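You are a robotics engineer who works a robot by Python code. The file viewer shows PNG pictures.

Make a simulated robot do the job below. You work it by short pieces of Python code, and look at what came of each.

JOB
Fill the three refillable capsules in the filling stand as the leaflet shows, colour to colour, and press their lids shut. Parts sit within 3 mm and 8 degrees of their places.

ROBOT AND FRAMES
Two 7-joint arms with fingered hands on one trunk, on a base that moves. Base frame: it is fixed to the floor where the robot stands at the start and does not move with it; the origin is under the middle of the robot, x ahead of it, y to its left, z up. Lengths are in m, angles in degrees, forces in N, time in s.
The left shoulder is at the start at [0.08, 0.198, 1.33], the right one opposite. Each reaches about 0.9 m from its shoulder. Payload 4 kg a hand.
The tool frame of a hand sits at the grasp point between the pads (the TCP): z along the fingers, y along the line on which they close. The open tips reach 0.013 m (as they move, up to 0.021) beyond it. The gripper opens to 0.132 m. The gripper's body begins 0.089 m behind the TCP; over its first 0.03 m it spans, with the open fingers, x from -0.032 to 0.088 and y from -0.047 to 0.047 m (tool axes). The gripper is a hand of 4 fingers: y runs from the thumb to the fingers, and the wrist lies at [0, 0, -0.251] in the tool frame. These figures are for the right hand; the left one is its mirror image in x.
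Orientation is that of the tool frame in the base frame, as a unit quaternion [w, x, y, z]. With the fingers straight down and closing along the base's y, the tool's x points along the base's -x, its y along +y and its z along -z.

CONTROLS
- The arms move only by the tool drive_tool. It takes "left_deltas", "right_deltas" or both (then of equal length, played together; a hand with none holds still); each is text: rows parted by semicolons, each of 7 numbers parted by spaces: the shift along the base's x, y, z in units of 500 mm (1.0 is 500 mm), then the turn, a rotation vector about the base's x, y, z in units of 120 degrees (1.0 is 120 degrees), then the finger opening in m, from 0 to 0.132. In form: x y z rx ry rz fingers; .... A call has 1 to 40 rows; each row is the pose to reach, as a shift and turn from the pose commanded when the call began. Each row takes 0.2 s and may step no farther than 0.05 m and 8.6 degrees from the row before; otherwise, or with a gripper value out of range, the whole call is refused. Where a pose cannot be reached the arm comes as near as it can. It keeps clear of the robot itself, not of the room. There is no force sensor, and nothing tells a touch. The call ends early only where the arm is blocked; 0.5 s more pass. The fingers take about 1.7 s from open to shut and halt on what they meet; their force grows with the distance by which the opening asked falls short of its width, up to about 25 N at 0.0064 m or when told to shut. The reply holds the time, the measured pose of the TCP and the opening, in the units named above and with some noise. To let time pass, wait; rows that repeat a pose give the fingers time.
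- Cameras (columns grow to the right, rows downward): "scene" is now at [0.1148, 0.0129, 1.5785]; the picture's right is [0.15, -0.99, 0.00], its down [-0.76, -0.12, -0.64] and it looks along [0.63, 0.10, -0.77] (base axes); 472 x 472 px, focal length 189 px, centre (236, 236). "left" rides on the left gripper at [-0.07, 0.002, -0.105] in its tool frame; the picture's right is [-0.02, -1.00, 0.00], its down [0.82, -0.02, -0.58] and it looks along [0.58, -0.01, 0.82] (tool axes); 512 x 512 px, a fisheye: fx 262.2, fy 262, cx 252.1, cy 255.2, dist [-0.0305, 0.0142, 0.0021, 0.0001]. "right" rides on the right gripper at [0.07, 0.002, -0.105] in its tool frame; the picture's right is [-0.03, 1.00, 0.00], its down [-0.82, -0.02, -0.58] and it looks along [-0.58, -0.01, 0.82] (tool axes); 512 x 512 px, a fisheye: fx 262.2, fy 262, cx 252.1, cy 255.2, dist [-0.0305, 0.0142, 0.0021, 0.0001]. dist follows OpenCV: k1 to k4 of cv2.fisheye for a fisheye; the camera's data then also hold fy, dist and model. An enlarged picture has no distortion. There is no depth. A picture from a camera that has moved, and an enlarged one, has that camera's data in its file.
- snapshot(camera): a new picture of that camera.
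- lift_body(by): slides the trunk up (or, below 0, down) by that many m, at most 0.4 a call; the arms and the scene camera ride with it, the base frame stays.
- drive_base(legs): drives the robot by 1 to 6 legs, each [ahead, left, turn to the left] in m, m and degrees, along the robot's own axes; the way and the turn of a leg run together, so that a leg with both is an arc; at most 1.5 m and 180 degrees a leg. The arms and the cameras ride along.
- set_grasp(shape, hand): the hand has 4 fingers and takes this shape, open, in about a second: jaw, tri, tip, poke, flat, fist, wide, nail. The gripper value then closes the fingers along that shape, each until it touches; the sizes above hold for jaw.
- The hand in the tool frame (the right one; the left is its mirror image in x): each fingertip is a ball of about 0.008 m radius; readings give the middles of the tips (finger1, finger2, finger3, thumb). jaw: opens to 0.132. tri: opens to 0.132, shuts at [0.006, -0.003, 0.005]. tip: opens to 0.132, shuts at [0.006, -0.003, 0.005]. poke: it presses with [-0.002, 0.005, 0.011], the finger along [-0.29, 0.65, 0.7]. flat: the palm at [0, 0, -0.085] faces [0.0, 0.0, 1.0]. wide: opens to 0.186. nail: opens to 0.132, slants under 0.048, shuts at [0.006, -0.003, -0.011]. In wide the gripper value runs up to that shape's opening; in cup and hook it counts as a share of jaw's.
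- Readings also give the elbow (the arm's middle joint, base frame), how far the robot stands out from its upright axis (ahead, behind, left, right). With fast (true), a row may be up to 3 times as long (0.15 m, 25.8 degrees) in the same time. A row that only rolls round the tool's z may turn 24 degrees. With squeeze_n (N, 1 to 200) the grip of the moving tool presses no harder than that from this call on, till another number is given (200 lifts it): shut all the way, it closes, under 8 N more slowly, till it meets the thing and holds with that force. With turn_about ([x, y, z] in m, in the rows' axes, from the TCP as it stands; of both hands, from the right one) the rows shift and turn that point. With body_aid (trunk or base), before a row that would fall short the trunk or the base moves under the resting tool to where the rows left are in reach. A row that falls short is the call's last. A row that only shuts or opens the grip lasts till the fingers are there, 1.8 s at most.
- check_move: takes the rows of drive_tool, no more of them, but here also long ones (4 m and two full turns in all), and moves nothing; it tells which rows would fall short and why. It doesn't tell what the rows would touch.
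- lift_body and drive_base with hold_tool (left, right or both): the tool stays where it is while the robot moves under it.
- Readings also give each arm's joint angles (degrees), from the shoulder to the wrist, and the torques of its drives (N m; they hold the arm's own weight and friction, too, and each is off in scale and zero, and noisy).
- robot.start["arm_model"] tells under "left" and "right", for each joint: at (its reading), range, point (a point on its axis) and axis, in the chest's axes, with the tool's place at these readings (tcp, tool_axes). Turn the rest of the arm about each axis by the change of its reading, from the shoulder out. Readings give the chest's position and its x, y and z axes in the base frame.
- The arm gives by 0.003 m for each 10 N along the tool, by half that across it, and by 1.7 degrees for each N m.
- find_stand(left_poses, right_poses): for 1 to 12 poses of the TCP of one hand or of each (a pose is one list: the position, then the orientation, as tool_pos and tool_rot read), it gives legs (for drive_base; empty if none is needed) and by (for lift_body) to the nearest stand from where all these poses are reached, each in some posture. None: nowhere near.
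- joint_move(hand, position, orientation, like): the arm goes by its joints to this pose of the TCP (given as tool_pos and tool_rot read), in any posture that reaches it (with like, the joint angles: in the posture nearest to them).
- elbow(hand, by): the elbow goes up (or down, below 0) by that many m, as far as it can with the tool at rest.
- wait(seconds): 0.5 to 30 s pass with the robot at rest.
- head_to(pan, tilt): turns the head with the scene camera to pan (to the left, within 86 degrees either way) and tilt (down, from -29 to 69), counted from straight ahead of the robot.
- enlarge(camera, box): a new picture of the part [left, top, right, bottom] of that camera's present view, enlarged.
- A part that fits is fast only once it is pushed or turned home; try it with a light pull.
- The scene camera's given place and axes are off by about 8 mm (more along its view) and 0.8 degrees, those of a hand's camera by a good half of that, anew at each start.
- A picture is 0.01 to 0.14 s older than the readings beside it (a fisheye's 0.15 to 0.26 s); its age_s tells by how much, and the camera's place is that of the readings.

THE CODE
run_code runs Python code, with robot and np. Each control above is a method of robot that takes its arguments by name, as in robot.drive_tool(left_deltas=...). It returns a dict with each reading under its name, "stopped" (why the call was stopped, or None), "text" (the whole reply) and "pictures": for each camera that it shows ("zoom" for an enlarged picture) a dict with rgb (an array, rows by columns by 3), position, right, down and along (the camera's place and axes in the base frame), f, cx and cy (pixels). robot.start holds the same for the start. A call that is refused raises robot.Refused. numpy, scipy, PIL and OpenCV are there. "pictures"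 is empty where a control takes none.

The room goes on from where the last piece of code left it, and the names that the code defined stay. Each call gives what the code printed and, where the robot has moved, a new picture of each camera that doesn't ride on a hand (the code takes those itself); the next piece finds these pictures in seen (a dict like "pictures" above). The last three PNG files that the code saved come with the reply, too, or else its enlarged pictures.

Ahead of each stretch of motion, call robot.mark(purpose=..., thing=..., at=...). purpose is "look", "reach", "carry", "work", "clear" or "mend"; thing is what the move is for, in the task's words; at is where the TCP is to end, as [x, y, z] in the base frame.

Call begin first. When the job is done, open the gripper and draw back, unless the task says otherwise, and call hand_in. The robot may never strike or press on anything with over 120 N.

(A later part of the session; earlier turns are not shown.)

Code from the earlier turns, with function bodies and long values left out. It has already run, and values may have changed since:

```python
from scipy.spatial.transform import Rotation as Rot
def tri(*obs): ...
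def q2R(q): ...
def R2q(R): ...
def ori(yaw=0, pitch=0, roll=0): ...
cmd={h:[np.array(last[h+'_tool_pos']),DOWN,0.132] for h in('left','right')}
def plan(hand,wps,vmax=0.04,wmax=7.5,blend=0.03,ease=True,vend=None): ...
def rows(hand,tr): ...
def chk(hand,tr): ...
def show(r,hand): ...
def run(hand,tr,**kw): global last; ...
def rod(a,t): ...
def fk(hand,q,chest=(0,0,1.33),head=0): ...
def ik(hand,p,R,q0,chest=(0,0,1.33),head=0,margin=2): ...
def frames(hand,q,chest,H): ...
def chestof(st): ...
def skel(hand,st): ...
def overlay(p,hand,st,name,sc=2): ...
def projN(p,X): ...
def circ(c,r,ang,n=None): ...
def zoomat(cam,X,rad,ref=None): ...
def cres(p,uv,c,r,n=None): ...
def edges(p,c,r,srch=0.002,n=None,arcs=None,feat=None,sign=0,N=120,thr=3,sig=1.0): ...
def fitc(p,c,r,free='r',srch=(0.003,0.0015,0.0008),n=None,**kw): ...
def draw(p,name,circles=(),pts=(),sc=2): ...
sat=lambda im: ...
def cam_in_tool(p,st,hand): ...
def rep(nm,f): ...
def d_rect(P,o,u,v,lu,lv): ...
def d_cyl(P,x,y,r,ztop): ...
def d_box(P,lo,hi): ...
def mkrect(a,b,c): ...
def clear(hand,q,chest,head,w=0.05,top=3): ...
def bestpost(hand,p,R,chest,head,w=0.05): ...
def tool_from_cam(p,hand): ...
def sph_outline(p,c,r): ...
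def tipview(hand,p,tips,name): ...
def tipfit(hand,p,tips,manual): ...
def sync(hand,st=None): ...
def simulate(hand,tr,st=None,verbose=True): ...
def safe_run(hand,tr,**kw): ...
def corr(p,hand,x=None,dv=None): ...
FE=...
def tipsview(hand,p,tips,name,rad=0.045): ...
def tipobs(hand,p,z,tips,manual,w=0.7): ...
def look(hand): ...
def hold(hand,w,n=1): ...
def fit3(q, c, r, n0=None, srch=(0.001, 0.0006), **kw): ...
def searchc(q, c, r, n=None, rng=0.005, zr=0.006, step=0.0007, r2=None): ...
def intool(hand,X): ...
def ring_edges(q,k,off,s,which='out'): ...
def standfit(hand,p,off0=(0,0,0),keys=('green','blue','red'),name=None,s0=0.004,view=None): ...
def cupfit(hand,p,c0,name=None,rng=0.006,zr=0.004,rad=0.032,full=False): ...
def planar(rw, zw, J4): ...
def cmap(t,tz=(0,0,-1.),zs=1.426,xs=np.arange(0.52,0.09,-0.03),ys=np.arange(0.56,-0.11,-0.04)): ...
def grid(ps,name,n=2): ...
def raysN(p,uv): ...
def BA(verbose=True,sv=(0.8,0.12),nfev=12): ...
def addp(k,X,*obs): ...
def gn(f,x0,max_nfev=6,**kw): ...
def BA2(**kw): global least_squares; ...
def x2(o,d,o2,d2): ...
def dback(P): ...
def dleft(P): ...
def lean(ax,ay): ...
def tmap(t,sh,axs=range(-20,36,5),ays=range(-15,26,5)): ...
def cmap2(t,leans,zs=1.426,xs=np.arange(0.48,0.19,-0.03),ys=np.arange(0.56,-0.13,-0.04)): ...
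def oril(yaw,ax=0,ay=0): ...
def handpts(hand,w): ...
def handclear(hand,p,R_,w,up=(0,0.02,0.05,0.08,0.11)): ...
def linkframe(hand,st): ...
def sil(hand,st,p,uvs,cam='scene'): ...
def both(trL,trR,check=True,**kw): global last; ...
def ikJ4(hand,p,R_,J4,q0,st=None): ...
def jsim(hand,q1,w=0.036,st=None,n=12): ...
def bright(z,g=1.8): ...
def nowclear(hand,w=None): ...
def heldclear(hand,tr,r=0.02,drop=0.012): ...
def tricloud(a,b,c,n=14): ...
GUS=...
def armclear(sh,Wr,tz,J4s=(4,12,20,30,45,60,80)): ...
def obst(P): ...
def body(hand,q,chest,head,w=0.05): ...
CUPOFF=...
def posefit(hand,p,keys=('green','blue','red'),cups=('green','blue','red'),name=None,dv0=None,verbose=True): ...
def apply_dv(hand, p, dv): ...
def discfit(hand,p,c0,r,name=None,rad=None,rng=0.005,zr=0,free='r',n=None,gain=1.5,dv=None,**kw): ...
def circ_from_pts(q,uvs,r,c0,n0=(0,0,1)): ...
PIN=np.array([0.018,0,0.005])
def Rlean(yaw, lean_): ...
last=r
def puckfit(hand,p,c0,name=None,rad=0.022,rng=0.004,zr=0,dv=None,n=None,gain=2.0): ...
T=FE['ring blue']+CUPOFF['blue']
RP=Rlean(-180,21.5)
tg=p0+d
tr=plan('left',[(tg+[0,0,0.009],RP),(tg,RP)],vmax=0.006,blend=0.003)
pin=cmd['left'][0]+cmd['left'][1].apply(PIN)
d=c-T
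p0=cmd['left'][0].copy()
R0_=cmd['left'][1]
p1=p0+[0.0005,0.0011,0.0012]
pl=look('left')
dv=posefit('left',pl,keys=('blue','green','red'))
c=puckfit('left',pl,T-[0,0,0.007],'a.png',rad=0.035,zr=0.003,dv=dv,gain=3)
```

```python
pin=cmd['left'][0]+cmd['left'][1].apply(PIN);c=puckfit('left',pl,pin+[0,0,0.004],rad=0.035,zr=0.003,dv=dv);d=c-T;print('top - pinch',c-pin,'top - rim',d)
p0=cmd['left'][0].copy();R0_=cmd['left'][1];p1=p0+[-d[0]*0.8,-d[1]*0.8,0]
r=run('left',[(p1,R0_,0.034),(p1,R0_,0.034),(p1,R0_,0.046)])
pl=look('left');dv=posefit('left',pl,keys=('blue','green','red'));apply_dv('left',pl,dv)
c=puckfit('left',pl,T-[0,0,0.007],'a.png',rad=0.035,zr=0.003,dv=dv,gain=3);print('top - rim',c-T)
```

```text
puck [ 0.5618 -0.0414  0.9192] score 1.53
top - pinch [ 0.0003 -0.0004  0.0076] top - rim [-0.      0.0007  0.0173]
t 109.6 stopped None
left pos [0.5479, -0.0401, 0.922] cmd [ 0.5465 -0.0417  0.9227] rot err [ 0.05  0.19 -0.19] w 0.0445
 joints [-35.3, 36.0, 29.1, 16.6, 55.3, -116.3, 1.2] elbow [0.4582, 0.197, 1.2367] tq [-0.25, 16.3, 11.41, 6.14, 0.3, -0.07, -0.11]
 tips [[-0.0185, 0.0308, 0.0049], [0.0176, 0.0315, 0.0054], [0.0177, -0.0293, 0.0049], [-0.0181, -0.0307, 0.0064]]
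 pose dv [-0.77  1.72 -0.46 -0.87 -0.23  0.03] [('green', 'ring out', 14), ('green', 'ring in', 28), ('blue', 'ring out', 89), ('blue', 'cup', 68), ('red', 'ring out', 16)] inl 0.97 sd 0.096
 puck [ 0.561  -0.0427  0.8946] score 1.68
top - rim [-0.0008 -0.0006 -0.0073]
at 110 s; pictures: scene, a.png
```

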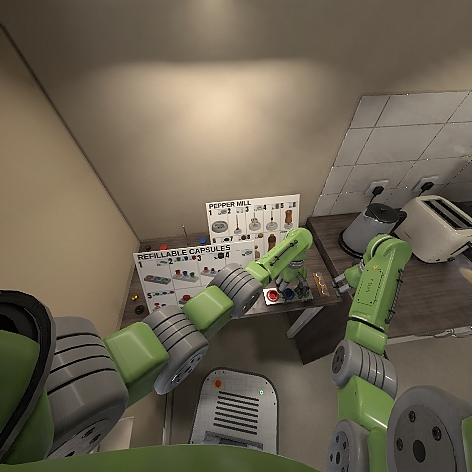

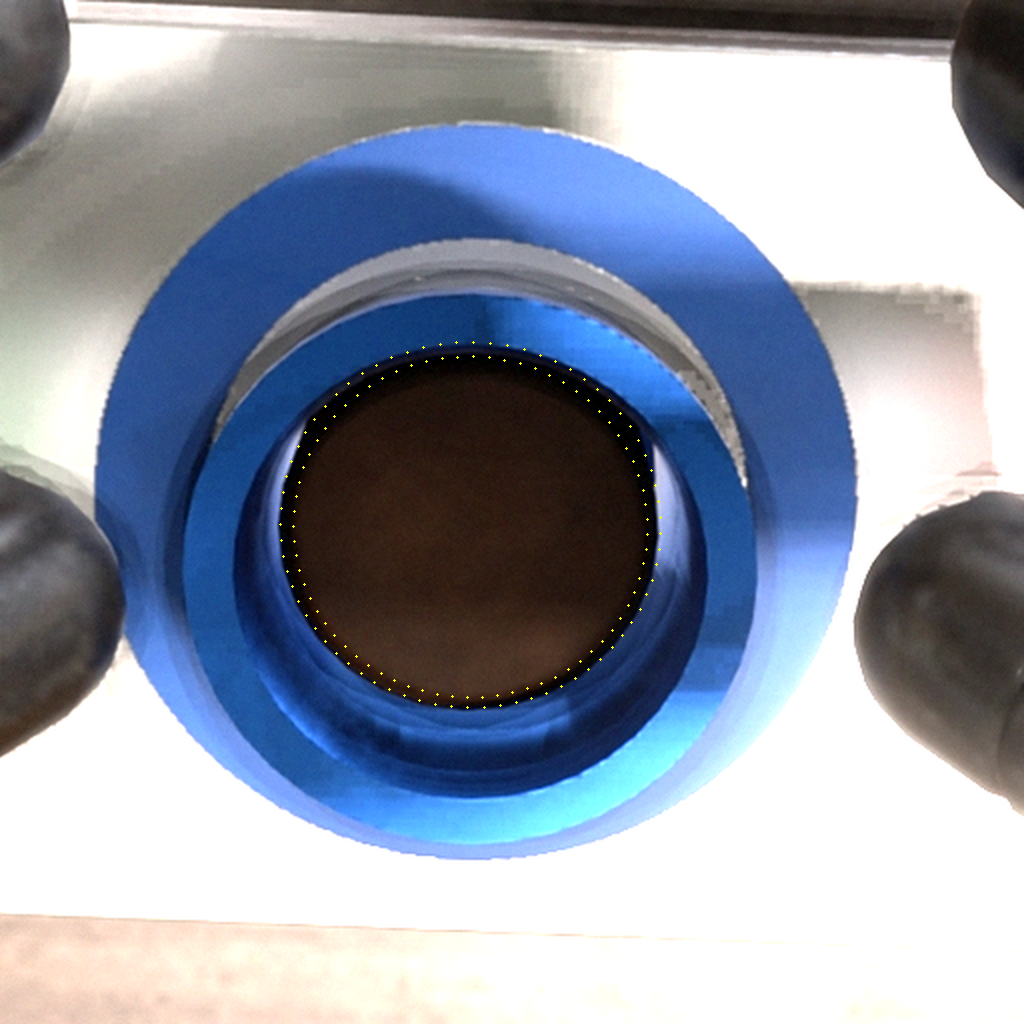

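```python
PARTS={'puckB':(0.9175,0.5845,0.013,0.878),'lid red':(0.907,0.5064,0.0187,0.872),'lid blue':(0.922,0.3037,0.0187,0.872),'lid green':(0.7165,0.5665,0.0187,0.872)}
IGN=set()
_obst1=obst
def obst(P):
    o=_obst1(P)
    for k,v in PARTS.items():
        if k not in IGN: o[k]=d_cyl(P,*v)
    o['black']=d_cyl(P,0.602,0.576,0.018,0.875)
    return o
def graspposes(k,mode,yaw,ln):
    x,y,r,top=PARTS[k];R_=Rlean(yaw,ln);pin={'far':np.array([0.018,0,0.005]),'near':np.array([-0.018,0,0.005]),'four':np.array([0,0,0.005])}[mode]
    P=np.array([x,y,top-(0.003 if k=='puckB' else 0.0008)]);return P-R_.apply(pin),R_
HC={}
for k in PARTS:
    IGN.clear();IGN.add(k)
    if k!='puckB': IGN.add('puckB')
    HC[k]=[]
    for mode,lns in [('four',[0]),('far',[0,5,10,15,20,25,30]),('near',[0,-5,-10,-15,-20,-25,-30])]:
        if k=='puckB' and mode=='four': continue
        for ln in lns:
            for yaw in range(-300,40,10):
                t,R_=graspposes(k,mode,yaw,ln);w=2*PARTS[k][2]+0.008 if mode!='four' else 0.036
                hc=handclear('left',t,R_,w,up=(0,0.03,0.06,0.09))
                if hc[0][0]>=4: HC[k].append((mode,yaw,ln,t,R_.apply([0,0,1]),hc[0]))
    print(k,len(HC[k]))
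IGN.clear()
def bestgrasp(k,sh,J4=15,top=1,modes=None):
    out=[]
    for mode,yaw,ln,t,tz,hc in HC[k]:
        if modes and mode not in modes: continue
        b=armclear(np.array(sh),t-0.251*tz,tz,J4s=(J4,))
        if b: out.append((min(round(b[0]*1000),hc[0]),round(b[0]*1000),hc,mode,yaw,ln,round(b[3])))
    return sorted(out,key=lambda x:(-x[0],abs(x[5])))[:top]
for sh in [(0.34,0.41),(0.36,0.41),(0.38,0.41),(0.36,0.45),(0.38,0.36)]:
    print(sh)
    for k in PARTS: print('   ',k,bestgrasp(k,np.r_[sh,1.425]), bestgrasp(k,np.r_[sh,1.425],modes=('four',)))
```

```text
puckB 19
lid red 337
lid blue 1
lid green 251
(0.34, 0.41)
    puckB [(-1, -1, (4, 'back', 'finger'), 'near', -130, -20, 25)] []
    lid red [(16, 16, (23, 'back', 'finger'), 'far', -230, 0, 9)] []
    lid blue [(-3, -3, (4, 'pep', 'palm'), 'far', -190, 0, -5)] []
    lid green [(17, 18, (17, 'leaf', 'palm'), 'far', -20, 15, 90)] [(0, 0, (5, 'leaf', 'block'), 'four', -300, 0, 81)]
(0.36, 0.41)
    puckB [(7, 19, (7, 'lwall', 'finger'), 'far', -150, 0, 11)] []
    lid red [(15, 15, (21, 'mbase', 'tip'), 'far', -200, 5, 17)] [(11, 11, (11, 'back', 'finger'), 'four', -270, 0, 20)]
    lid blue [(-3, -3, (4, 'pep', 'palm'), 'far', -190, 0, 21)] []
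    lid green [(15, 17, (15, 'mbase', 'finger'), 'far', -40, 10, 89)] [(-1, -1, (5, 'leaf', 'block'), 'four', -300, 0, 86)]
(0.38, 0.41)
    puckB [(8, 8, (9, 'mbase', 'tip'), 'far', -140, 5, 9)] []
    lid red [(11, 11, (12, 'back', 'finger'), 'far', -120, 10, 21)] [(3, 3, (9, 'back', 'finger'), 'four', -300, 0, 33)]
    lid blue [(-3, -3, (4, 'pep', 'palm'), 'far', -190, 0, 34)] []
    lid green [(12, 14, (12, 'mbase', 'finger'), 'far', -50, 10, 93)] [(-1, -1, (5, 'leaf', 'block'), 'four', -300, 0, 91)]
(0.36, 0.45)
    puckB [(7, 14, (7, 'lwall', 'finger'), 'far', -150, 0, 21)] []
    lid red [(11, 11, (21, 'mbase', 'tip'), 'far', -200, 5, 21)] [(7, 7, (9, 'back', 'finger'), 'four', -300, 0, 24)]
    lid blue [(-3, -3, (4, 'pep', 'palm'), 'far', -190, 0, 13)] []
    lid green [(12, 14, (12, 'mbase', 'finger'), 'far', -50, 10, 93)] [(4, 4, (5, 'leaf', 'block'), 'four', -300, 0, 90)]
(0.38, 0.36)
    puckB [(7, 20, (7, 'lwall', 'finger'), 'far', -150, 0, 13)] []
    lid red [(12, 12, (28, 'mbase', 'tip'), 'far', -210, 5, 24)] [(9, 9, (9, 'back', 'finger'), 'four', -300, 0, 26)]
    lid blue [(-3, -3, (4, 'pep', 'palm'), 'far', -190, 0, 38)] []
    lid green [(17, 18, (17, 'leaf', 'palm'), 'far', -20, 15, 92)] [(-7, -7, (5, 'leaf', 'block'), 'four', -300, 0, 85)]
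at 110 s; pictures: none, as the robot has not moved
```

```python
import inspect
from PIL import Image
for c in ['scene','left','right']:
    r_=robot.snapshot(camera=c)
    im=Image.fromarray(r_['pictures'][c]['rgb'].astype(np.uint8))
    im=im.resize((im.width*2,im.height*2),Image.BICUBIC); im.save(f'now_{c}.png')
print(r_['text'])
```

```text
taken
at 110 s; pictures: now_scene.png, now_left.png, now_right.png
```

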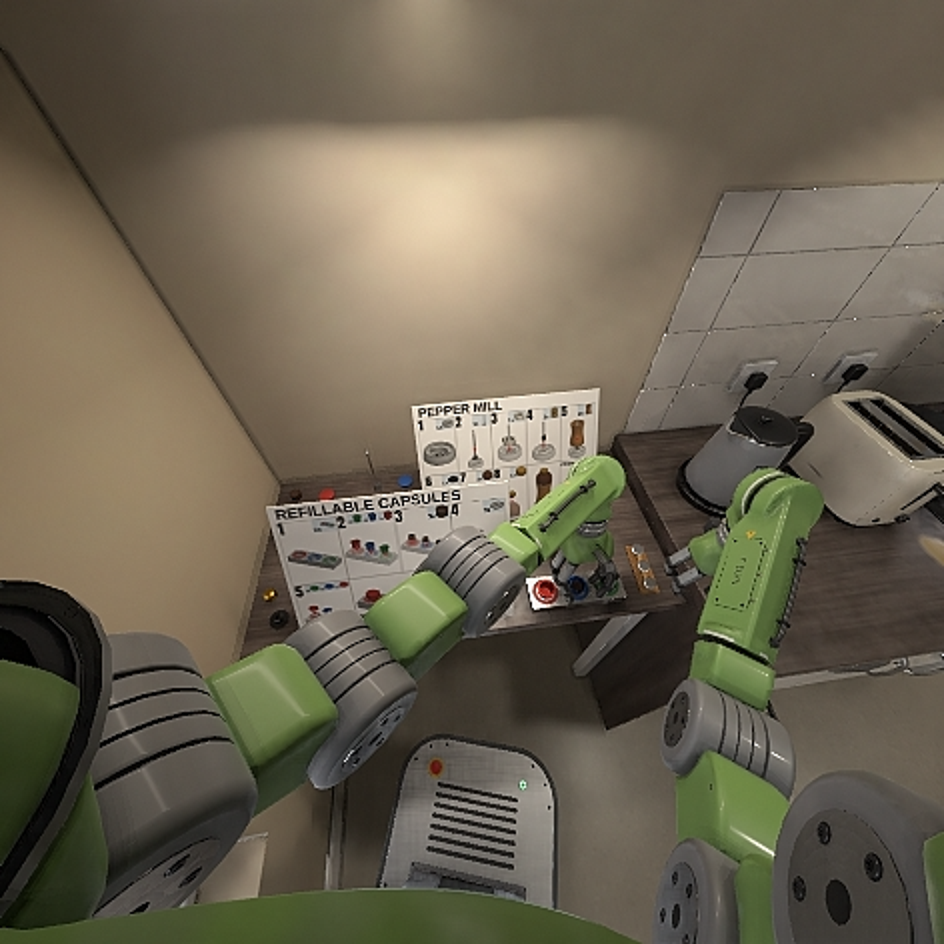

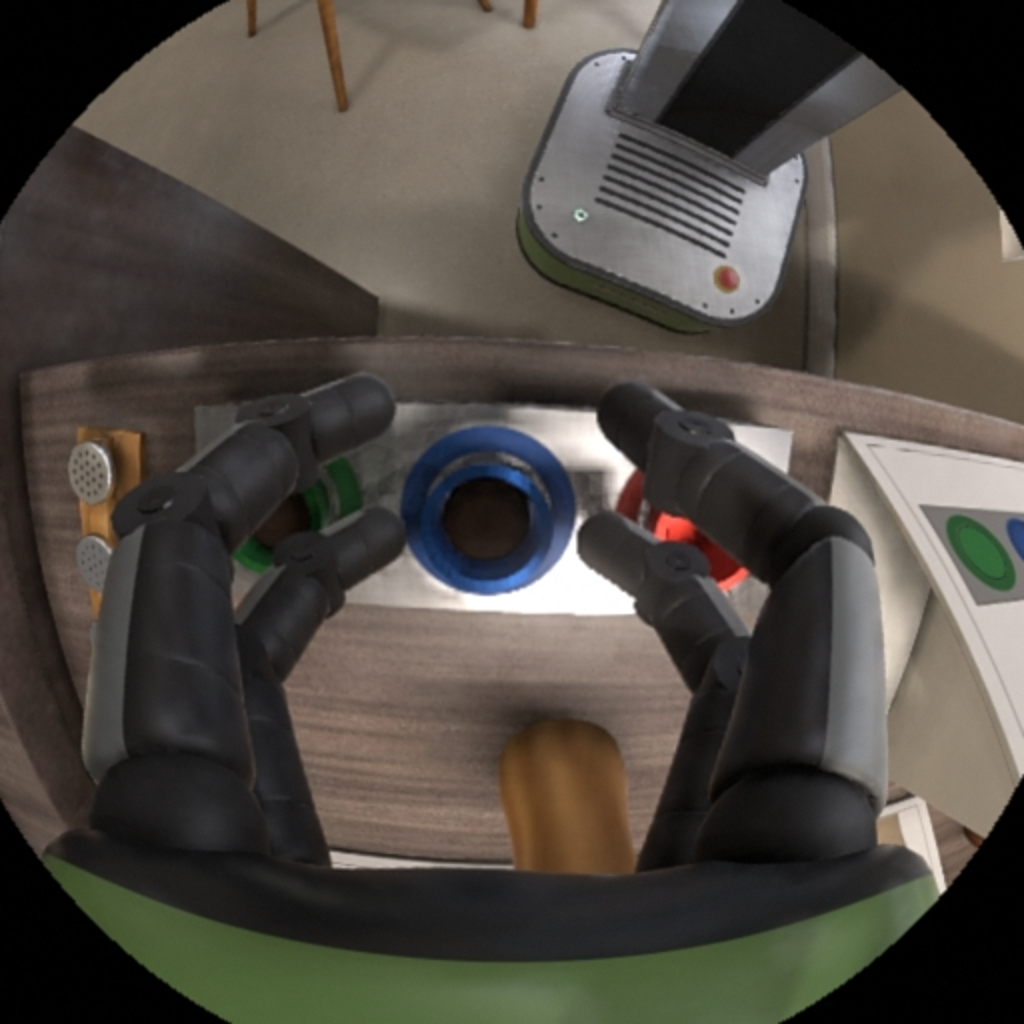

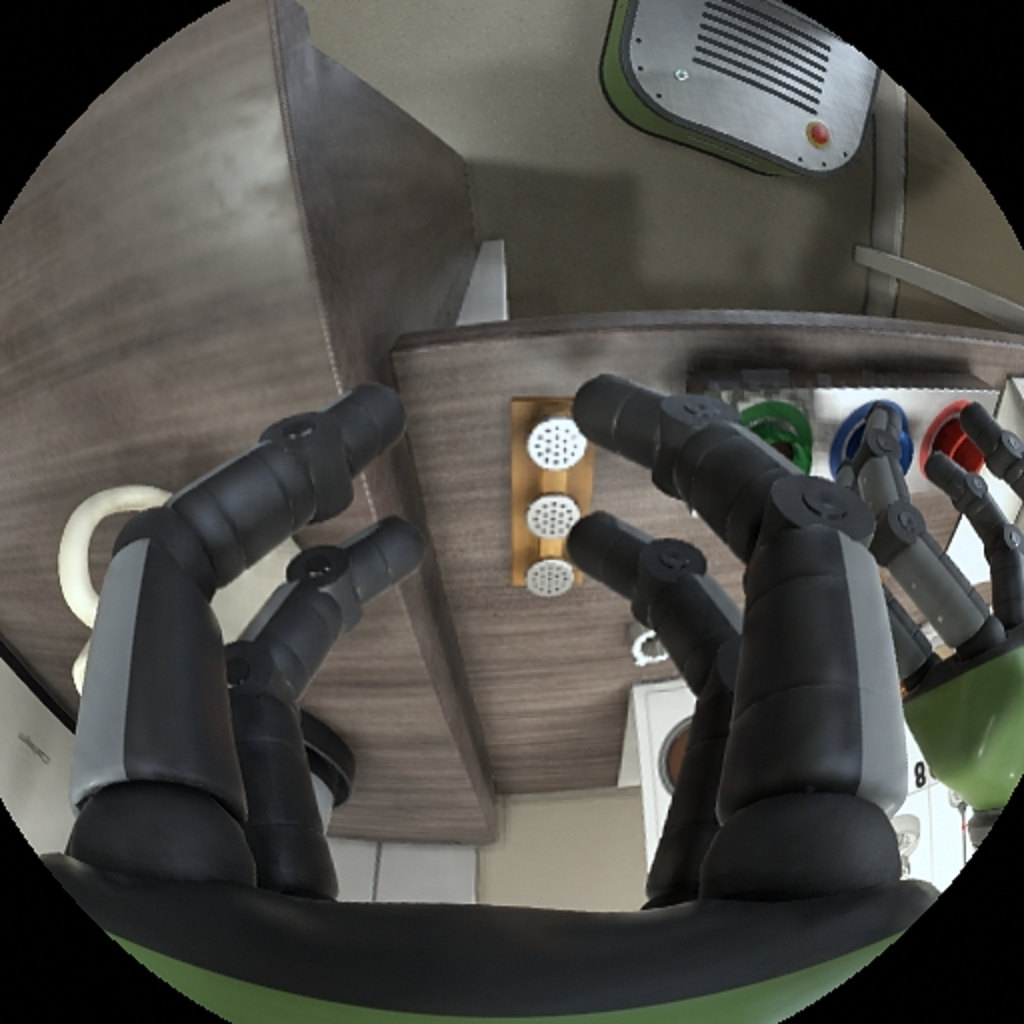

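```python
import time
def Rgen(yaw,ln,sd):
    # ln: lean about the closing axis (away from camera), sd: tilt of the closing axis about the horizontal tool-x
    R0=Rlean(yaw,ln);ax=Rlean(yaw,0).apply([1,0,0])
    return Rot.from_rotvec(ax*np.radians(sd))*R0
PINS={'far':np.array([0.018,0,0.005]),'near':np.array([-0.018,0,0.005]),'four':np.array([0,0,0.005])}
def gpose(k,mode,yaw,ln,sd,dz=0.0008):
    x,y,r,top=PARTS[k];R_=Rgen(yaw,ln,sd);return np.array([x,y,top-dz])-R_.apply(PINS[mode]),R_
t0=time.time()
IGN.clear();IGN.add('lid blue')
res=[]
for mode in ('far','near','four'):
    w=0.046 if mode!='four' else 0.034
    for yaw in range(-300,36,10):
        for ln in ({'far':(0,5,10,15,20,25),'near':(0,-5,-10,-15,-20,-25),'four':(-3,0,3)}[mode]):
            for sd in (-5,-2.5,0,2.5,5):
                if mode=='four' and np.hypot(ln,sd)>4: continue
                t,R_=gpose('lid blue',mode,yaw,ln,sd)
                hc=handclear('left',t,R_,w,up=(0,0.02,0.05))
                if hc[0][0]<0: continue
                tz=R_.apply([0,0,1])
                b=armclear(np.array((0.36,0.41,1.425)),t-0.251*tz,tz,J4s=(15,))
                if b: res.append((min(hc[0][0],round(b[0]*1000)),round(b[0]*1000),hc,mode,yaw,ln,sd,round(b[3])))
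res.sort(key=lambda x:-x[0])
for r_ in res[:25]: print(r_)
print(time.time()-t0)
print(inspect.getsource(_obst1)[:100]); print(GUS.data.min(0),GUS.data.max(0),len(GUS.data))
```

```text
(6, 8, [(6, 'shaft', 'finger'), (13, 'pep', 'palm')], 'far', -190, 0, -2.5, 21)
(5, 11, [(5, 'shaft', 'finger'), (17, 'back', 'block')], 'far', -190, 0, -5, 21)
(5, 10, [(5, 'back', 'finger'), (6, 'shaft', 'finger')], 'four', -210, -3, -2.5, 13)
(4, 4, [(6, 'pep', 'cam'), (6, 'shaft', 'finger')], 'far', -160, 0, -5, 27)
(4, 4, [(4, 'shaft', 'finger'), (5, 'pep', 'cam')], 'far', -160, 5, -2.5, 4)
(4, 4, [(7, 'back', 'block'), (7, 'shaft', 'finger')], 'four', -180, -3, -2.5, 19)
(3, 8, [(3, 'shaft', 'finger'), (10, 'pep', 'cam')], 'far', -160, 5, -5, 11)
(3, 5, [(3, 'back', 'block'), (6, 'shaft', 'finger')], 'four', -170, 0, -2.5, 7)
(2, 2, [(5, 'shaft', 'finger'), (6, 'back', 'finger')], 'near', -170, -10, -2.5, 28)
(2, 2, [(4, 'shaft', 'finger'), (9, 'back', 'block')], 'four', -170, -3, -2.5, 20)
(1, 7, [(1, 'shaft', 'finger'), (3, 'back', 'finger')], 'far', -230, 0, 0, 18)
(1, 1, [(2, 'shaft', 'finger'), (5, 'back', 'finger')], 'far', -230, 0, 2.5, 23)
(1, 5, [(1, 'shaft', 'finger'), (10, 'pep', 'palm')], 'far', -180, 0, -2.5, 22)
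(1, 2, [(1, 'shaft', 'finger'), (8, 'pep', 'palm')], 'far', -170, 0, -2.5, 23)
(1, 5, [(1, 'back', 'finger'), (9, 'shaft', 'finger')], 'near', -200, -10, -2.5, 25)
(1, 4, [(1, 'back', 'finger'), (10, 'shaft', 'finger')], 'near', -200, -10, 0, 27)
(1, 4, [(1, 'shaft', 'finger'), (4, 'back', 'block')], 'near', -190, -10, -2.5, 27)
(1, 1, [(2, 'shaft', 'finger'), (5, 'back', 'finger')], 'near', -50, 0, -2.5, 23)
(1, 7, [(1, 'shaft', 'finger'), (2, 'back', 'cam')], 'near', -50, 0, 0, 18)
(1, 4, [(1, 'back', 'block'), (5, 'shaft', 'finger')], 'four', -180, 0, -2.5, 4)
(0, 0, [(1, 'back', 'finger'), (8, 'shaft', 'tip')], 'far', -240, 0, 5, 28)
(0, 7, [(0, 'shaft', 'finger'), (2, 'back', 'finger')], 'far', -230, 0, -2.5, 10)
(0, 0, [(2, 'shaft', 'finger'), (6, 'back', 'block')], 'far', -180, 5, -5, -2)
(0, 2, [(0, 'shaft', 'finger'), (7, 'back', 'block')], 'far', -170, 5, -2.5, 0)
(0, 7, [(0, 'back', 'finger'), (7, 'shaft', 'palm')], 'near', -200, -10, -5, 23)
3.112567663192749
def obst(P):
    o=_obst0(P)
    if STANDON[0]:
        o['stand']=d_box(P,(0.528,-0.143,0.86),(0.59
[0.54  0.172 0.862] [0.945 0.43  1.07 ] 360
at 110 s; pictures: none, as the robot has not moved
```

```python
def stshift(st,d):
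    s=dict(st);s['chest position']=np.array(st['chest position'])+d
    for h in('left','right'): s[h+'_tool_pos']=np.array(st[h+'_tool_pos'])+d
    return s
ST2=stshift(last,np.array([0.06,0,0.012]))
def evalpose(hand,p,R_,w,st,J4=15,q0=None):
    c,H=chestof(st);hd=np.degrees(np.arctan2(H[1,0],H[0,0]))
    q,e=ikJ4(hand,p,R_,J4,np.array(st[hand+'_joint angles']) if q0 is None else q0,st)
    return q,e,clear(hand,q,c,hd,w,4)
IGN.clear();IGN.add('puckB')
res=[]
for yaw in range(-300,36,10):
    for ln in (0,5,10,15,20):
        for sd in (-5,-2.5,0,2.5,5):
            t,R_=gpose('puckB','far',yaw,ln,sd,0.003)
            hc=handclear('left',t,R_,0.034,up=(0,0.02,0.05,0.08))
            if hc[0][0]<4: continue
            tz=R_.apply([0,0,1])
            b=armclear(np.array((0.36,0.41,1.425)),t-0.251*tz,tz,J4s=(15,))
            if b: res.append((min(hc[0][0],round(b[0]*1000)),round(b[0]*1000),hc,yaw,ln,sd,round(b[3])))
res.sort(key=lambda x:-x[0])
for r_ in res[:14]: print(r_)
print('sd=0');[print(r_) for r_ in [x for x in res if x[5]==0][:8]]
print('place')
cr=FE['ring red']+CUPOFF['red']
for ln in (0,10):
  for yaw in range(-300,1,30):
    R_=Rlean(yaw,ln);t=cr+[0,0,0.011]-R_.apply(PIN)
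    q,e,cl=evalpose('left',t,R_,0.046,ST2,20)
    print(ln,yaw,q.round(0),round(e,1),cl)
```

```text
(9, 23, [(9, 'lid red', 'tip'), (9, 'lwall', 'finger')], -150, 0, 2.5, 8)
(8, 19, [(8, 'lid red', 'tip'), (11, 'lwall', 'finger')], -150, 0, 5, 3)
(7, 22, [(7, 'lwall', 'finger'), (11, 'lid red', 'finger')], -160, 0, 5, 9)
(7, 19, [(7, 'lwall', 'finger'), (11, 'lid red', 'tip')], -150, 0, 0, 11)
(7, 21, [(7, 'mbase', 'finger'), (8, 'lid red', 'tip')], -140, 0, 2.5, 4)
(7, 9, [(7, 'mbase', 'finger'), (8, 'back', 'finger')], -100, 0, -5, 21)
(7, 7, [(7, 'back', 'finger'), (13, 'lwall', 'block')], -90, 5, -5, 14)
(6, 21, [(6, 'mbase', 'finger'), (9, 'lid red', 'tip')], -140, 0, 0, 10)
(6, 19, [(6, 'back', 'finger'), (8, 'mbase', 'finger')], -100, 0, -2.5, 12)
(6, 11, [(6, 'back', 'finger'), (13, 'mbase', 'finger')], -90, 0, -5, 19)
(5, 20, [(5, 'lwall', 'finger'), (13, 'lid red', 'finger')], -160, 0, 2.5, 11)
(5, 11, [(5, 'lwall', 'finger'), (11, 'mbase', 'finger')], -150, 0, -2.5, 14)
(5, 15, [(5, 'mbase', 'finger'), (9, 'lid red', 'tip')], -140, 0, -2.5, 15)
(4, 12, [(4, 'lwall', 'cam'), (5, 'back', 'finger')], -260, 20, 5, 15)
sd=0
(7, 19, [(7, 'lwall', 'finger'), (11, 'lid red', 'tip')], -150, 0, 0, 11)
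(6, 21, [(6, 'mbase', 'finger'), (9, 'lid red', 'tip')], -140, 0, 0, 10)
(4, 21, [(4, 'mbase', 'finger'), (6, 'back', 'finger')], -110, 0, 0, 1)
place
0 -300 [ -42.  -15.   81.   20.   33. -104. -118.] 0.0 [(-0.006, 'leaf', 'cam'), (0.008, 'cups', 'tip'), (0.017, 'stand', 'tip'), (0.021, 'body', 'finger')]
0 -270 [ -43.  -18.   83.   20.   32. -103.  -87.] 0.0 [(0.008, 'cups', 'tip'), (0.017, 'stand', 'tip'), (0.02, 'leaf', 'finger'), (0.027, 'body', 'finger')]
0 -240 [ -44.  -18.   84.   20.   32. -103.  -56.] 0.0 [(-0.0, 'leaf', 'finger'), (0.007, 'cups', 'tip'), (0.017, 'stand', 'tip'), (0.051, 'body', 'finger')]
0 -210 [ -45.  -18.   83.   20.   32. -104.  -25.] 0.0 [(0.007, 'cups', 'tip'), (0.007, 'leaf', 'finger'), (0.017, 'stand', 'tip'), (0.075, 'body', 'block')]
0 -180 [ -46.  -15.   81.   20.   33. -104.    6.] 0.0 [(0.008, 'cups', 'tip'), (0.011, 'leaf', 'finger'), (0.017, 'stand', 'tip'), (0.072, 'body', 'finger')]
0 -150 [ -46.  -12.   78.   20.   33. -104.   37.] 0.0 [(0.004, 'cups', 'tip'), (0.017, 'stand', 'tip'), (0.028, 'leaf', 'finger'), (0.044, 'body', 'finger')]
0 -120 [ -46.   -9.   76.   20.   33. -104.   66.] 0.0 [(0.003, 'cups', 'tip'), (0.017, 'stand', 'tip'), (0.024, 'body', 'finger'), (0.049, 'leaf', 'tip')]
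0 -90 [ -45.   -7.   74.   20.   33. -105.   96.] 0.0 [(0.008, 'cups', 'tip'), (0.016, 'body', 'finger'), (0.017, 'stand', 'tip'), (0.055, 'leaf', 'block')]
0 -60 [ -44.   -6.   73.   20.   33. -105.  124.] 0.0 [(0.003, 'cups', 'tip'), (0.017, 'body', 'finger'), (0.017, 'stand', 'tip'), (0.033, 'leaf', 'finger')]
0 -30 [ -43.   -7.   74.   20.   33. -105.  153.] 0.0 [(0.006, 'cups', 'tip'), (0.009, 'leaf', 'finger'), (0.017, 'stand', 'tip'), (0.04, 'body', 'cam')]
0 0 [ -42.   -5.   55.   46.   40. -117. -171.] 0.0 [(0.005, 'leaf', 'finger'), (0.008, 'cups', 'tip'), (0.017, 'stand', 'tip'), (0.036, 'body', 'finger')]
10 -300 [ -47.   -7.   74.   20.   29. -112. -109.] 0.0 [(0.008, 'cups', 'tip'), (0.011, 'leaf', 'cam'), (0.017, 'stand', 'tip'), (0.02, 'body', 'finger')]
10 -270 [ -46.   -4.   71.   20.   35. -117.  -78.] 0.0 [(0.008, 'cups', 'tip'), (0.017, 'stand', 'tip'), (0.023, 'body', 'finger'), (0.034, 'leaf', 'finger')]
10 -240 [ -44.   -3.   70.   20.   41. -119.  -48.] 0.0 [(0.007, 'cups', 'tip'), (0.007, 'leaf', 'finger'), (0.017, 'stand', 'tip'), (0.043, 'body', 'finger')]
10 -210 [ -42.   -5.   71.   20.   44. -117.  -21.] 0.0 [(0.007, 'cups', 'tip'), (0.007, 'leaf', 'finger'), (0.017, 'stand', 'tip'), (0.057, 'body', 'block')]
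10 -180 [ -41.   -8.   74.   20.   45. -112.    5.] 0.0 [(0.006, 'leaf', 'finger'), (0.008, 'cups', 'tip'), (0.017, 'stand', 'tip'), (0.059, 'body', 'block')]
10 -150 [ -40.  -12.   78.   20.   43. -105.   30.] 0.0 [(0.008, 'cups', 'tip'), (0.017, 'stand', 'tip'), (0.026, 'leaf', 'finger'), (0.037, 'body', 'finger')]
10 -120 [-41. -17.  83.  20.  39. -97.  57.] 0.0 [(0.008, 'cups', 'tip'), (0.017, 'stand', 'tip'), (0.022, 'body', 'finger'), (0.029, 'leaf', 'block')]
10 -90 [-42. -20.  85.  20.  32. -92.  86.] 0.0 [(0.008, 'cups', 'tip'), (0.017, 'body', 'finger'), (0.017, 'stand', 'tip'), (0.04, 'leaf', 'palm')]
10 -60 [-44. -21.  86.  20.  26. -90. 118.] 0.0 [(0.007, 'cups', 'tip'), (0.017, 'stand', 'tip'), (0.023, 'leaf', 'finger'), (0.025, 'body', 'finger')]
10 -30 [-46. -20.  85.  20.  22. -92. 152.] 0.0 [(0.005, 'leaf', 'finger'), (0.007, 'cups', 'tip'), (0.017, 'stand', 'tip'), (0.044, 'body', 'tip')]
10 0 [ -47.  -14.   67.   40.   25. -108. -171.] 0.0 [(0.001, 'leaf', 'finger'), (0.008, 'cups', 'tip'), (0.017, 'stand', 'tip'), (0.04, 'body', 'tip')]
at 110 s; pictures: none, as the robot has not moved
```

```python
IGN.clear()
sync('left');sync('right')
p0=cmd['left'][0].copy();save_cmd=[c for c in cmd['left']]
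tr1=plan('left',[(p0+[0.004,0,0.04],Rlean(-180,21.5),0.046),((0.575,-0.04,1.10),Rlean(-170,8),0.036)])
q=simulate('left',tr1)
st=stshift(last,np.array([0.06,0,0.012]));st['left_joint angles']=q
c,H=chestof(st);hd=np.degrees(np.arctan2(H[1,0],H[0,0]))
for dx in(0,0.03,0.06): print(dx,clear('left',q,np.array(last['chest position'])+[dx,0,0.012],hd,0.036), clear('right',np.array(last['right_joint angles']),np.array(last['chest position'])+[dx,0,0.012],hd,0.036))
cmd['left']=[np.array([0.635,-0.04,1.112]),Rlean(-170,8),0.036]
tB,RB=gpose('puckB','far',-150,0,1.5,0.003);print(tB)
IGN.add('puckB')
tr2=plan('left',[((0.745,0.03,1.145),Rlean(-165,3),0.034),((0.765,0.33,1.135),Rlean(-155,0),0.034),((0.84,0.52,1.04),RB,0.034),(tB+[-0.003,-0.006,0.075],RB,0.034),(tB+[0,0,0.04],RB,0.034),(tB,RB,0.034)],blend=0.06)
q=simulate('left',tr2,st)
cmd['left']=save_cmd
```

```text
0 [ 0.5496 -0.0401  0.9388] [ -35.   35.   33.   16.   57. -119.    3.] 0.0 0.0 [(0.019, 'cups', 'tip'), (0.032, 'stand', 'tip')]
1 [ 0.5537 -0.0401  0.9721] [ -35.   32.   42.   14.   60. -124.    8.] 0.0 0.0 [(0.052, 'cups', 'tip'), (0.062, 'body', 'finger')]
2 [ 0.5592 -0.0401  1.0054] [ -35.   28.   51.   14.   61. -128.   14.] 0.0 0.0 [(0.069, 'body', 'tip'), (0.073, 'leaf', 'finger')]
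3 [ 0.5647 -0.04    1.0386] [ -36.   25.   59.   13.   61. -132.   20.] 0.0 0.0 [(0.081, 'body', 'tip'), (0.081, 'leaf', 'finger')]
4 [ 0.5703 -0.04    1.0718] [ -36.   24.   65.   12.   60. -135.   25.] 0.0 0.0 [(0.09, 'leaf', 'finger'), (0.103, 'body', 'tip')]
5 [ 0.5736 -0.04    1.0917] [ -37.   24.   68.   11.   60. -137.   28.] 0.0 0.0 [(0.097, 'leaf', 'finger'), (0.119, 'body', 'tip')]
6 [ 0.575 -0.04   1.1  ] [ -37.   25.   70.   10.   60. -138.   29.] 0.0 0.0 [(0.1, 'leaf', 'finger'), (0.126, 'body', 'tip')]
worst (0.019, 'cups', 'tip', 0)
0 [(0.104, 'leaf', 'finger'), (0.137, 'body', 'tip'), (0.175, 'gusset', 'finger')] [(0.049, 'mug', 'finger'), (0.079, 'counter', 'tip'), (0.115, 'stand', 'tip')]
0.03 [(0.085, 'leaf', 'finger'), (0.127, 'body', 'tip'), (0.168, 'gusset', 'finger')] [(0.038, 'mug', 'finger'), (0.079, 'counter', 'tip'), (0.112, 'cups', 'tip')]
0.06 [(0.071, 'leaf', 'finger'), (0.124, 'body', 'tip'), (0.165, 'gusset', 'finger')] [(0.035, 'mug', 'finger'), (0.079, 'counter', 'tip'), (0.11, 'cups', 'tip')]
[0.902  0.5754 0.88  ]
0 [ 0.6506 -0.0301  1.1167] [ -35.   25.   70.   10.   60. -139.   28.] 0.0 0.0 [(0.06, 'leaf', 'finger'), (0.129, 'body', 'tip')]
1 [ 0.6817 -0.0103  1.126 ] [ -32.   26.   70.   10.   59. -140.   27.] 0.0 0.0 [(0.047, 'leaf', 'finger'), (0.139, 'body', 'tip')]
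2 [0.7115 0.0104 1.1349] [ -29.   27.   70.   11.   59. -141.   26.] 0.0 0.0 [(0.041, 'leaf', 'finger'), (0.142, 'pep', 'tip')]
3 [0.7332 0.0362 1.1407] [ -26.   25.   72.   11.   59. -142.   25.] 0.0 0.0 [(0.033, 'leaf', 'finger'), (0.126, 'pep', 'tip')]
4 [0.7458 0.0678 1.1432] [ -22.   21.   77.   12.   60. -144.   24.] 0.0 0.0 [(0.034, 'leaf', 'tip'), (0.117, 'pep', 'tip')]
5 [0.75   0.1047 1.1425] [ -19.   14.   83.   13.   61. -147.   24.] 0.0 0.0 [(0.036, 'leaf', 'tip'), (0.103, 'gusset', 'tip')]
6 [0.7525 0.1427 1.1412] [ -15.    7.   90.   15.   62. -148.   23.] 0.0 0.0 [(0.037, 'leaf', 'tip'), (0.091, 'gusset', 'tip')]
7 [0.755  0.1806 1.14  ] [ -11.    1.   94.   18.   64. -151.   22.] 0.0 0.0 [(0.038, 'leaf', 'tip'), (0.092, 'gusset', 'tip')]
8 [0.7576 0.2186 1.1387] [  -7.   -5.   94.   26.   69. -157.   24.] 0.0 0.0 [(0.038, 'leaf', 'finger'), (0.105, 'pep', 'tip')]
9 [0.7601 0.2565 1.1374] [  -2.   -9.   94.   32.   74. -163.   26.] 0.2 0.0 [(0.038, 'leaf', 'finger'), (0.102, 'pep', 'tip')]
10 [0.7633 0.2941 1.1352] [   2.  -12.   94.   36.   74. -163.   22.] 2.7 0.6 [(0.039, 'leaf', 'finger'), (0.098, 'pep', 'tip')]
11 [0.7695 0.33   1.1286] [   7.  -13.   94.   37.   73. -163.   19.] 0.0 0.0 [(0.04, 'leaf', 'finger'), (0.101, 'pep', 'finger')]
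12 [0.7789 0.364  1.1173] [  12.  -12.   89.   40.   73. -163.   15.] 0.0 0.0 [(0.046, 'leaf', 'finger'), (0.102, 'gusset', 'finger')]
13 [0.7912 0.3963 1.1018] [  16.   -8.   82.   43.   71. -161.   10.] 0.0 0.0 [(0.052, 'leaf', 'finger'), (0.098, 'gusset', 'finger')]
14 [0.8039 0.4284 1.0858] [  20.   -4.   74.   46.   69. -159.    4.] 0.0 0.0 [(0.061, 'leaf', 'finger'), (0.101, 'shaft', 'tip')]
15 [0.8165 0.4605 1.0697] [  24.    2.   65.   48.   65. -155.   -2.] 0.0 0.0 [(0.065, 'leaf', 'cam'), (0.097, 'shaft', 'finger')]
16 [0.8297 0.4915 1.0528] [  27.    7.   56.   49.   61. -151.   -9.] 0.0 0.0 [(0.057, 'leaf', 'elbow'), (0.093, 'lwall', 'finger')]
17 [0.845  0.5176 1.0321] [  30.   14.   47.   49.   55. -144.  -16.] 0.0 0.0 [(0.042, 'leaf', 'elbow'), (0.067, 'lwall', 'finger')]
18 [0.8626 0.5385 1.0073] [  32.   21.   38.   47.   49. -135.  -24.] 0.0 0.0 [(0.029, 'leaf', 'elbow'), (0.046, 'lwall', 'finger')]
19 [0.8821 0.5552 0.9794] [  33.   29.   28.   43.   42. -124.  -32.] 0.0 0.0 [(0.021, 'leaf', 'elbow'), (0.029, 'lwall', 'finger')]
20 [0.8985 0.5697 0.9493] [  34.   38.   17.   37.   36. -113.  -39.] 0.0 0.0 [(0.014, 'lwall', 'finger'), (0.02, 'leaf', 'elbow')]
21 [0.9019 0.5751 0.9123] [  34.   44.    8.   31.   30. -102.  -45.] 0.0 0.0 [(0.008, 'lwall', 'finger'), (0.013, 'leaf', 'elbow')]
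22 [0.902  0.5754 0.8895] [ 34.  50.   2.  27.  27. -94. -48.] 0.0 0.0 [(0.008, 'lwall', 'finger'), (0.013, 'leaf', 'elbow')]
23 [0.902  0.5754 0.88  ] [ 34.  53.  -3.  24.  25. -89. -50.] 0.0 0.0 [(0.008, 'lwall', 'finger'), (0.01, 'lid red', 'tip')]
worst (0.008, 'lwall', 'finger', 21)
at 110 s; pictures: none, as the robot has not moved
```

```python
cmd['left']=[np.array([0.635,-0.04,1.112]),Rlean(-170,8),0.036]
tr2=plan('left',[((0.785,0.03,1.125),Rlean(-165,0),0.034),((0.80,0.33,1.105),Rlean(-155,-3),0.034),((0.845,0.52,1.04),RB,0.034),(tB+[-0.008,-0.012,0.11],RB,0.034)],blend=0.07)
q=simulate('left',tr2,st)
cmd['left']=save_cmd
```

```text
0 [ 0.6526 -0.0318  1.1135] [ -35.   25.   69.   11.   59. -138.   28.] 0.0 0.0 [(0.06, 'leaf', 'finger'), (0.126, 'body', 'tip')]
1 [ 0.6879 -0.0153  1.1166] [ -32.   27.   66.   12.   57. -138.   25.] 0.0 0.0 [(0.049, 'leaf', 'finger'), (0.13, 'body', 'tip')]
2 [0.7231 0.0011 1.1196] [ -29.   30.   63.   13.   55. -137.   22.] 0.0 0.0 [(0.045, 'leaf', 'finger'), (0.125, 'pep', 'tip')]
3 [0.7534 0.021  1.1218] [ -26.   31.   61.   15.   53. -137.   20.] 0.0 0.0 [(0.048, 'leaf', 'finger'), (0.1, 'pep', 'tip')]
4 [0.7744 0.0471 1.1225] [ -23.   29.   62.   17.   52. -137.   18.] 0.0 0.0 [(0.057, 'leaf', 'finger'), (0.082, 'pep', 'tip')]
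5 [0.786  0.0794 1.1215] [ -20.   25.   66.   18.   53. -139.   17.] 0.0 0.0 [(0.066, 'leaf', 'finger'), (0.071, 'pep', 'tip')]
6 [0.7894 0.1173 1.1192] [ -16.   17.   72.   20.   54. -141.   16.] 0.0 0.0 [(0.067, 'leaf', 'finger'), (0.067, 'pep', 'tip')]
7 [0.7913 0.1562 1.1166] [ -13.   11.   78.   23.   55. -143.   15.] 0.0 0.0 [(0.064, 'pep', 'tip'), (0.066, 'leaf', 'finger')]
8 [0.7933 0.1951 1.114 ] [  -9.    5.   82.   25.   56. -144.   14.] 0.0 0.0 [(0.06, 'gusset', 'tip'), (0.062, 'pep', 'tip')]
9 [0.7952 0.234  1.1114] [  -4.   -0.   85.   28.   57. -145.   11.] 0.0 0.0 [(0.059, 'pep', 'tip'), (0.064, 'leaf', 'finger')]
10 [0.7972 0.2729 1.1087] [   0.   -5.   87.   31.   57. -146.    9.] 0.0 0.0 [(0.056, 'pep', 'tip'), (0.063, 'leaf', 'finger')]
11 [0.8007 0.3111 1.1038] [   5.   -7.   87.   34.   57. -146.    5.] 0.0 0.0 [(0.059, 'pep', 'finger'), (0.063, 'leaf', 'finger')]
12 [0.806  0.3486 1.0963] [  10.   -8.   85.   36.   57. -146.    1.] 0.0 0.0 [(0.065, 'leaf', 'finger'), (0.071, 'pep', 'finger')]
13 [0.8131 0.3852 1.086 ] [  14.   -6.   82.   37.   56. -145.   -3.] 0.0 0.0 [(0.07, 'leaf', 'cam'), (0.089, 'shaft', 'tip')]
14 [0.8216 0.4213 1.0738] [  19.   -3.   77.   37.   55. -143.   -8.] 0.0 0.0 [(0.069, 'leaf', 'cam'), (0.079, 'shaft', 'tip')]
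15 [0.8301 0.4573 1.0615] [  23.    1.   72.   37.   53. -141.  -13.] 0.0 0.0 [(0.07, 'leaf', 'cam'), (0.082, 'shaft', 'finger')]
16 [0.839  0.493  1.0489] [  27.    6.   66.   36.   51. -138.  -18.] 0.0 0.0 [(0.069, 'leaf', 'elbow'), (0.089, 'back', 'finger')]
17 [0.8532 0.523  1.0321] [  30.   13.   57.   34.   48. -134.  -24.] 0.0 0.0 [(0.058, 'leaf', 'elbow'), (0.061, 'lwall', 'finger')]
18 [0.8742 0.5459 1.0101] [  32.   22.   47.   32.   43. -126.  -30.] 0.0 0.0 [(0.038, 'lwall', 'finger'), (0.049, 'leaf', 'elbow')]
19 [0.8882 0.5582 0.9959] [  33.   28.   39.   30.   40. -121.  -34.] 0.0 0.0 [(0.025, 'lwall', 'finger'), (0.04, 'back', 'wrist')]
20 [0.894  0.5634 0.99  ] [  33.   31.   36.   29.   38. -118.  -36.] 0.0 0.0 [(0.02, 'lwall', 'finger'), (0.035, 'back', 'wrist')]
worst (0.02, 'lwall', 'finger', 20)
at 110 s; pictures: none, as the robot has not moved
```

```python
robot.mark(purpose='clear',thing='coffee puck in the blue cup',at=[0.575,-0.04,1.10])
safe_run('left',tr1)
h=np.radians(last['robot x, y, heading'][2]);dx,dy=0.06,0.0
robot.mark(purpose='reach',thing='third coffee puck',at=[0.902,0.575,0.88])
last=robot.drive_base(legs=[[dx*np.cos(h)+dy*np.sin(h),-dx*np.sin(h)+dy*np.cos(h),0]])
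print(last['text'])
sync('left');sync('right')
pL=look('left');dvL=posefit('left',pL,name='pf.png')
pR=look('right');dvR=posefit('right',pR)
Image.fromarray(pL['rgb'].astype(np.uint8)).resize((1024,1024),Image.BICUBIC).save('l.png')
Image.fromarray(pR['rgb'].astype(np.uint8)).resize((1024,1024),Image.BICUBIC).save('r.png')
```

```text
t 111.5 stopped None
left pos [0.575, -0.0418, 1.1018] cmd [ 0.575 -0.04   1.1  ] rot err [ 0.26 -0.04  0.22] w 0.0361
 joints [-37.3, 24.8, 67.5, 13.6, 61.7, -140.3, 31.6] elbow [0.4316, 0.2164, 1.3011] tq [-0.54, 15.31, 11.35, 6.29, 0.18, -0.03, -0.09]
 tips [[-0.0185, 0.0263, 0.0049], [0.0181, 0.0261, 0.0051], [0.0183, -0.0254, 0.0054], [-0.018, -0.0267, 0.0053]]
time: 113.1
left_tool_pos: [0.641, -0.0397, 1.0987]
left_tool_rot: [0.008, 0.993, 0.091, -0.071]
left_width: 0.0361
left_shape: jaw
left_fingertips: [[-0.0185, 0.0263, 0.0049], [0.0181, 0.0261, 0.0051], [0.0183, -0.0254, 0.0054], [-0.018, -0.0267, 0.0053]]
left_joint angles: [-37.1, 24.4, 67.7, 13.9, 61.8, -140.1, 31.4]
left_joint torques: [-1.11, 15.17, 11.61, 6.79, 0.24, 0.0, -0.12]
left_elbow: [0.4924, 0.219, 1.3009]
right_tool_pos: [0.5709, -0.2269, 0.9823]
right_tool_rot: [-0.003, 0.048, 0.999, 0.002]
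right_width: 0.0345
right_shape: tip
right_fingertips: [[0.0179, 0.0259, 0.0062], [-0.0175, 0.0265, 0.0055], [-0.0176, -0.0244, 0.0046], [0.0183, -0.0259, 0.0058]]
right_joint angles: [20.6, -11.5, 60.6, 61.3, 123.9, 142.9, 1.3]
right_joint torques: [0.45, 14.55, 9.58, 4.53, -0.42, 0.08, 0.28]
right_elbow: [0.3312, -0.0368, 1.1662]
trunk travel left (down, up): [-0.821, 0.019]
robot x, y, heading: [0.2213, 0.2472, -17.2]
stands out: [0.571, 0.275, 0.292, 0.413]
chest position: [0.2296, 0.2417, 1.4113]
chest axes: [[0.9538, -0.3003, -0.0064], [0.3003, 0.9538, 0.0004], [0.006, -0.0023, 1.0]]
head pan, tilt: [8.7, 50.2]
 pose dv [-2.05  0.85 -1.03 -0.33  0.04 -0.04] [('green', 'ring out', 116), ('green', 'cup', 119), ('blue', 'ring out', 180), ('blue', 'cup', 87), ('red', 'ring out', 180), ('red', 'ring in', 36), ('red', 'cup', 120)] inl 0.99 sd 0.101
 pose dv [-7.39  1.1   0.57 -0.1  -0.14 -0.05] [('green', 'ring out', 117), ('green', 'ring in', 27), ('green', 'cup', 119), ('blue', 'ring out', 134), ('blue', 'ring in', 32), ('blue', 'cup', 112), ('red', 'ring out', 134), ('red', 'ring in', 31), ('red', 'cup', 112)] inl 0.98 sd 0.098
at 113 s; pictures: scene, pf.png, l.png, r.png
```

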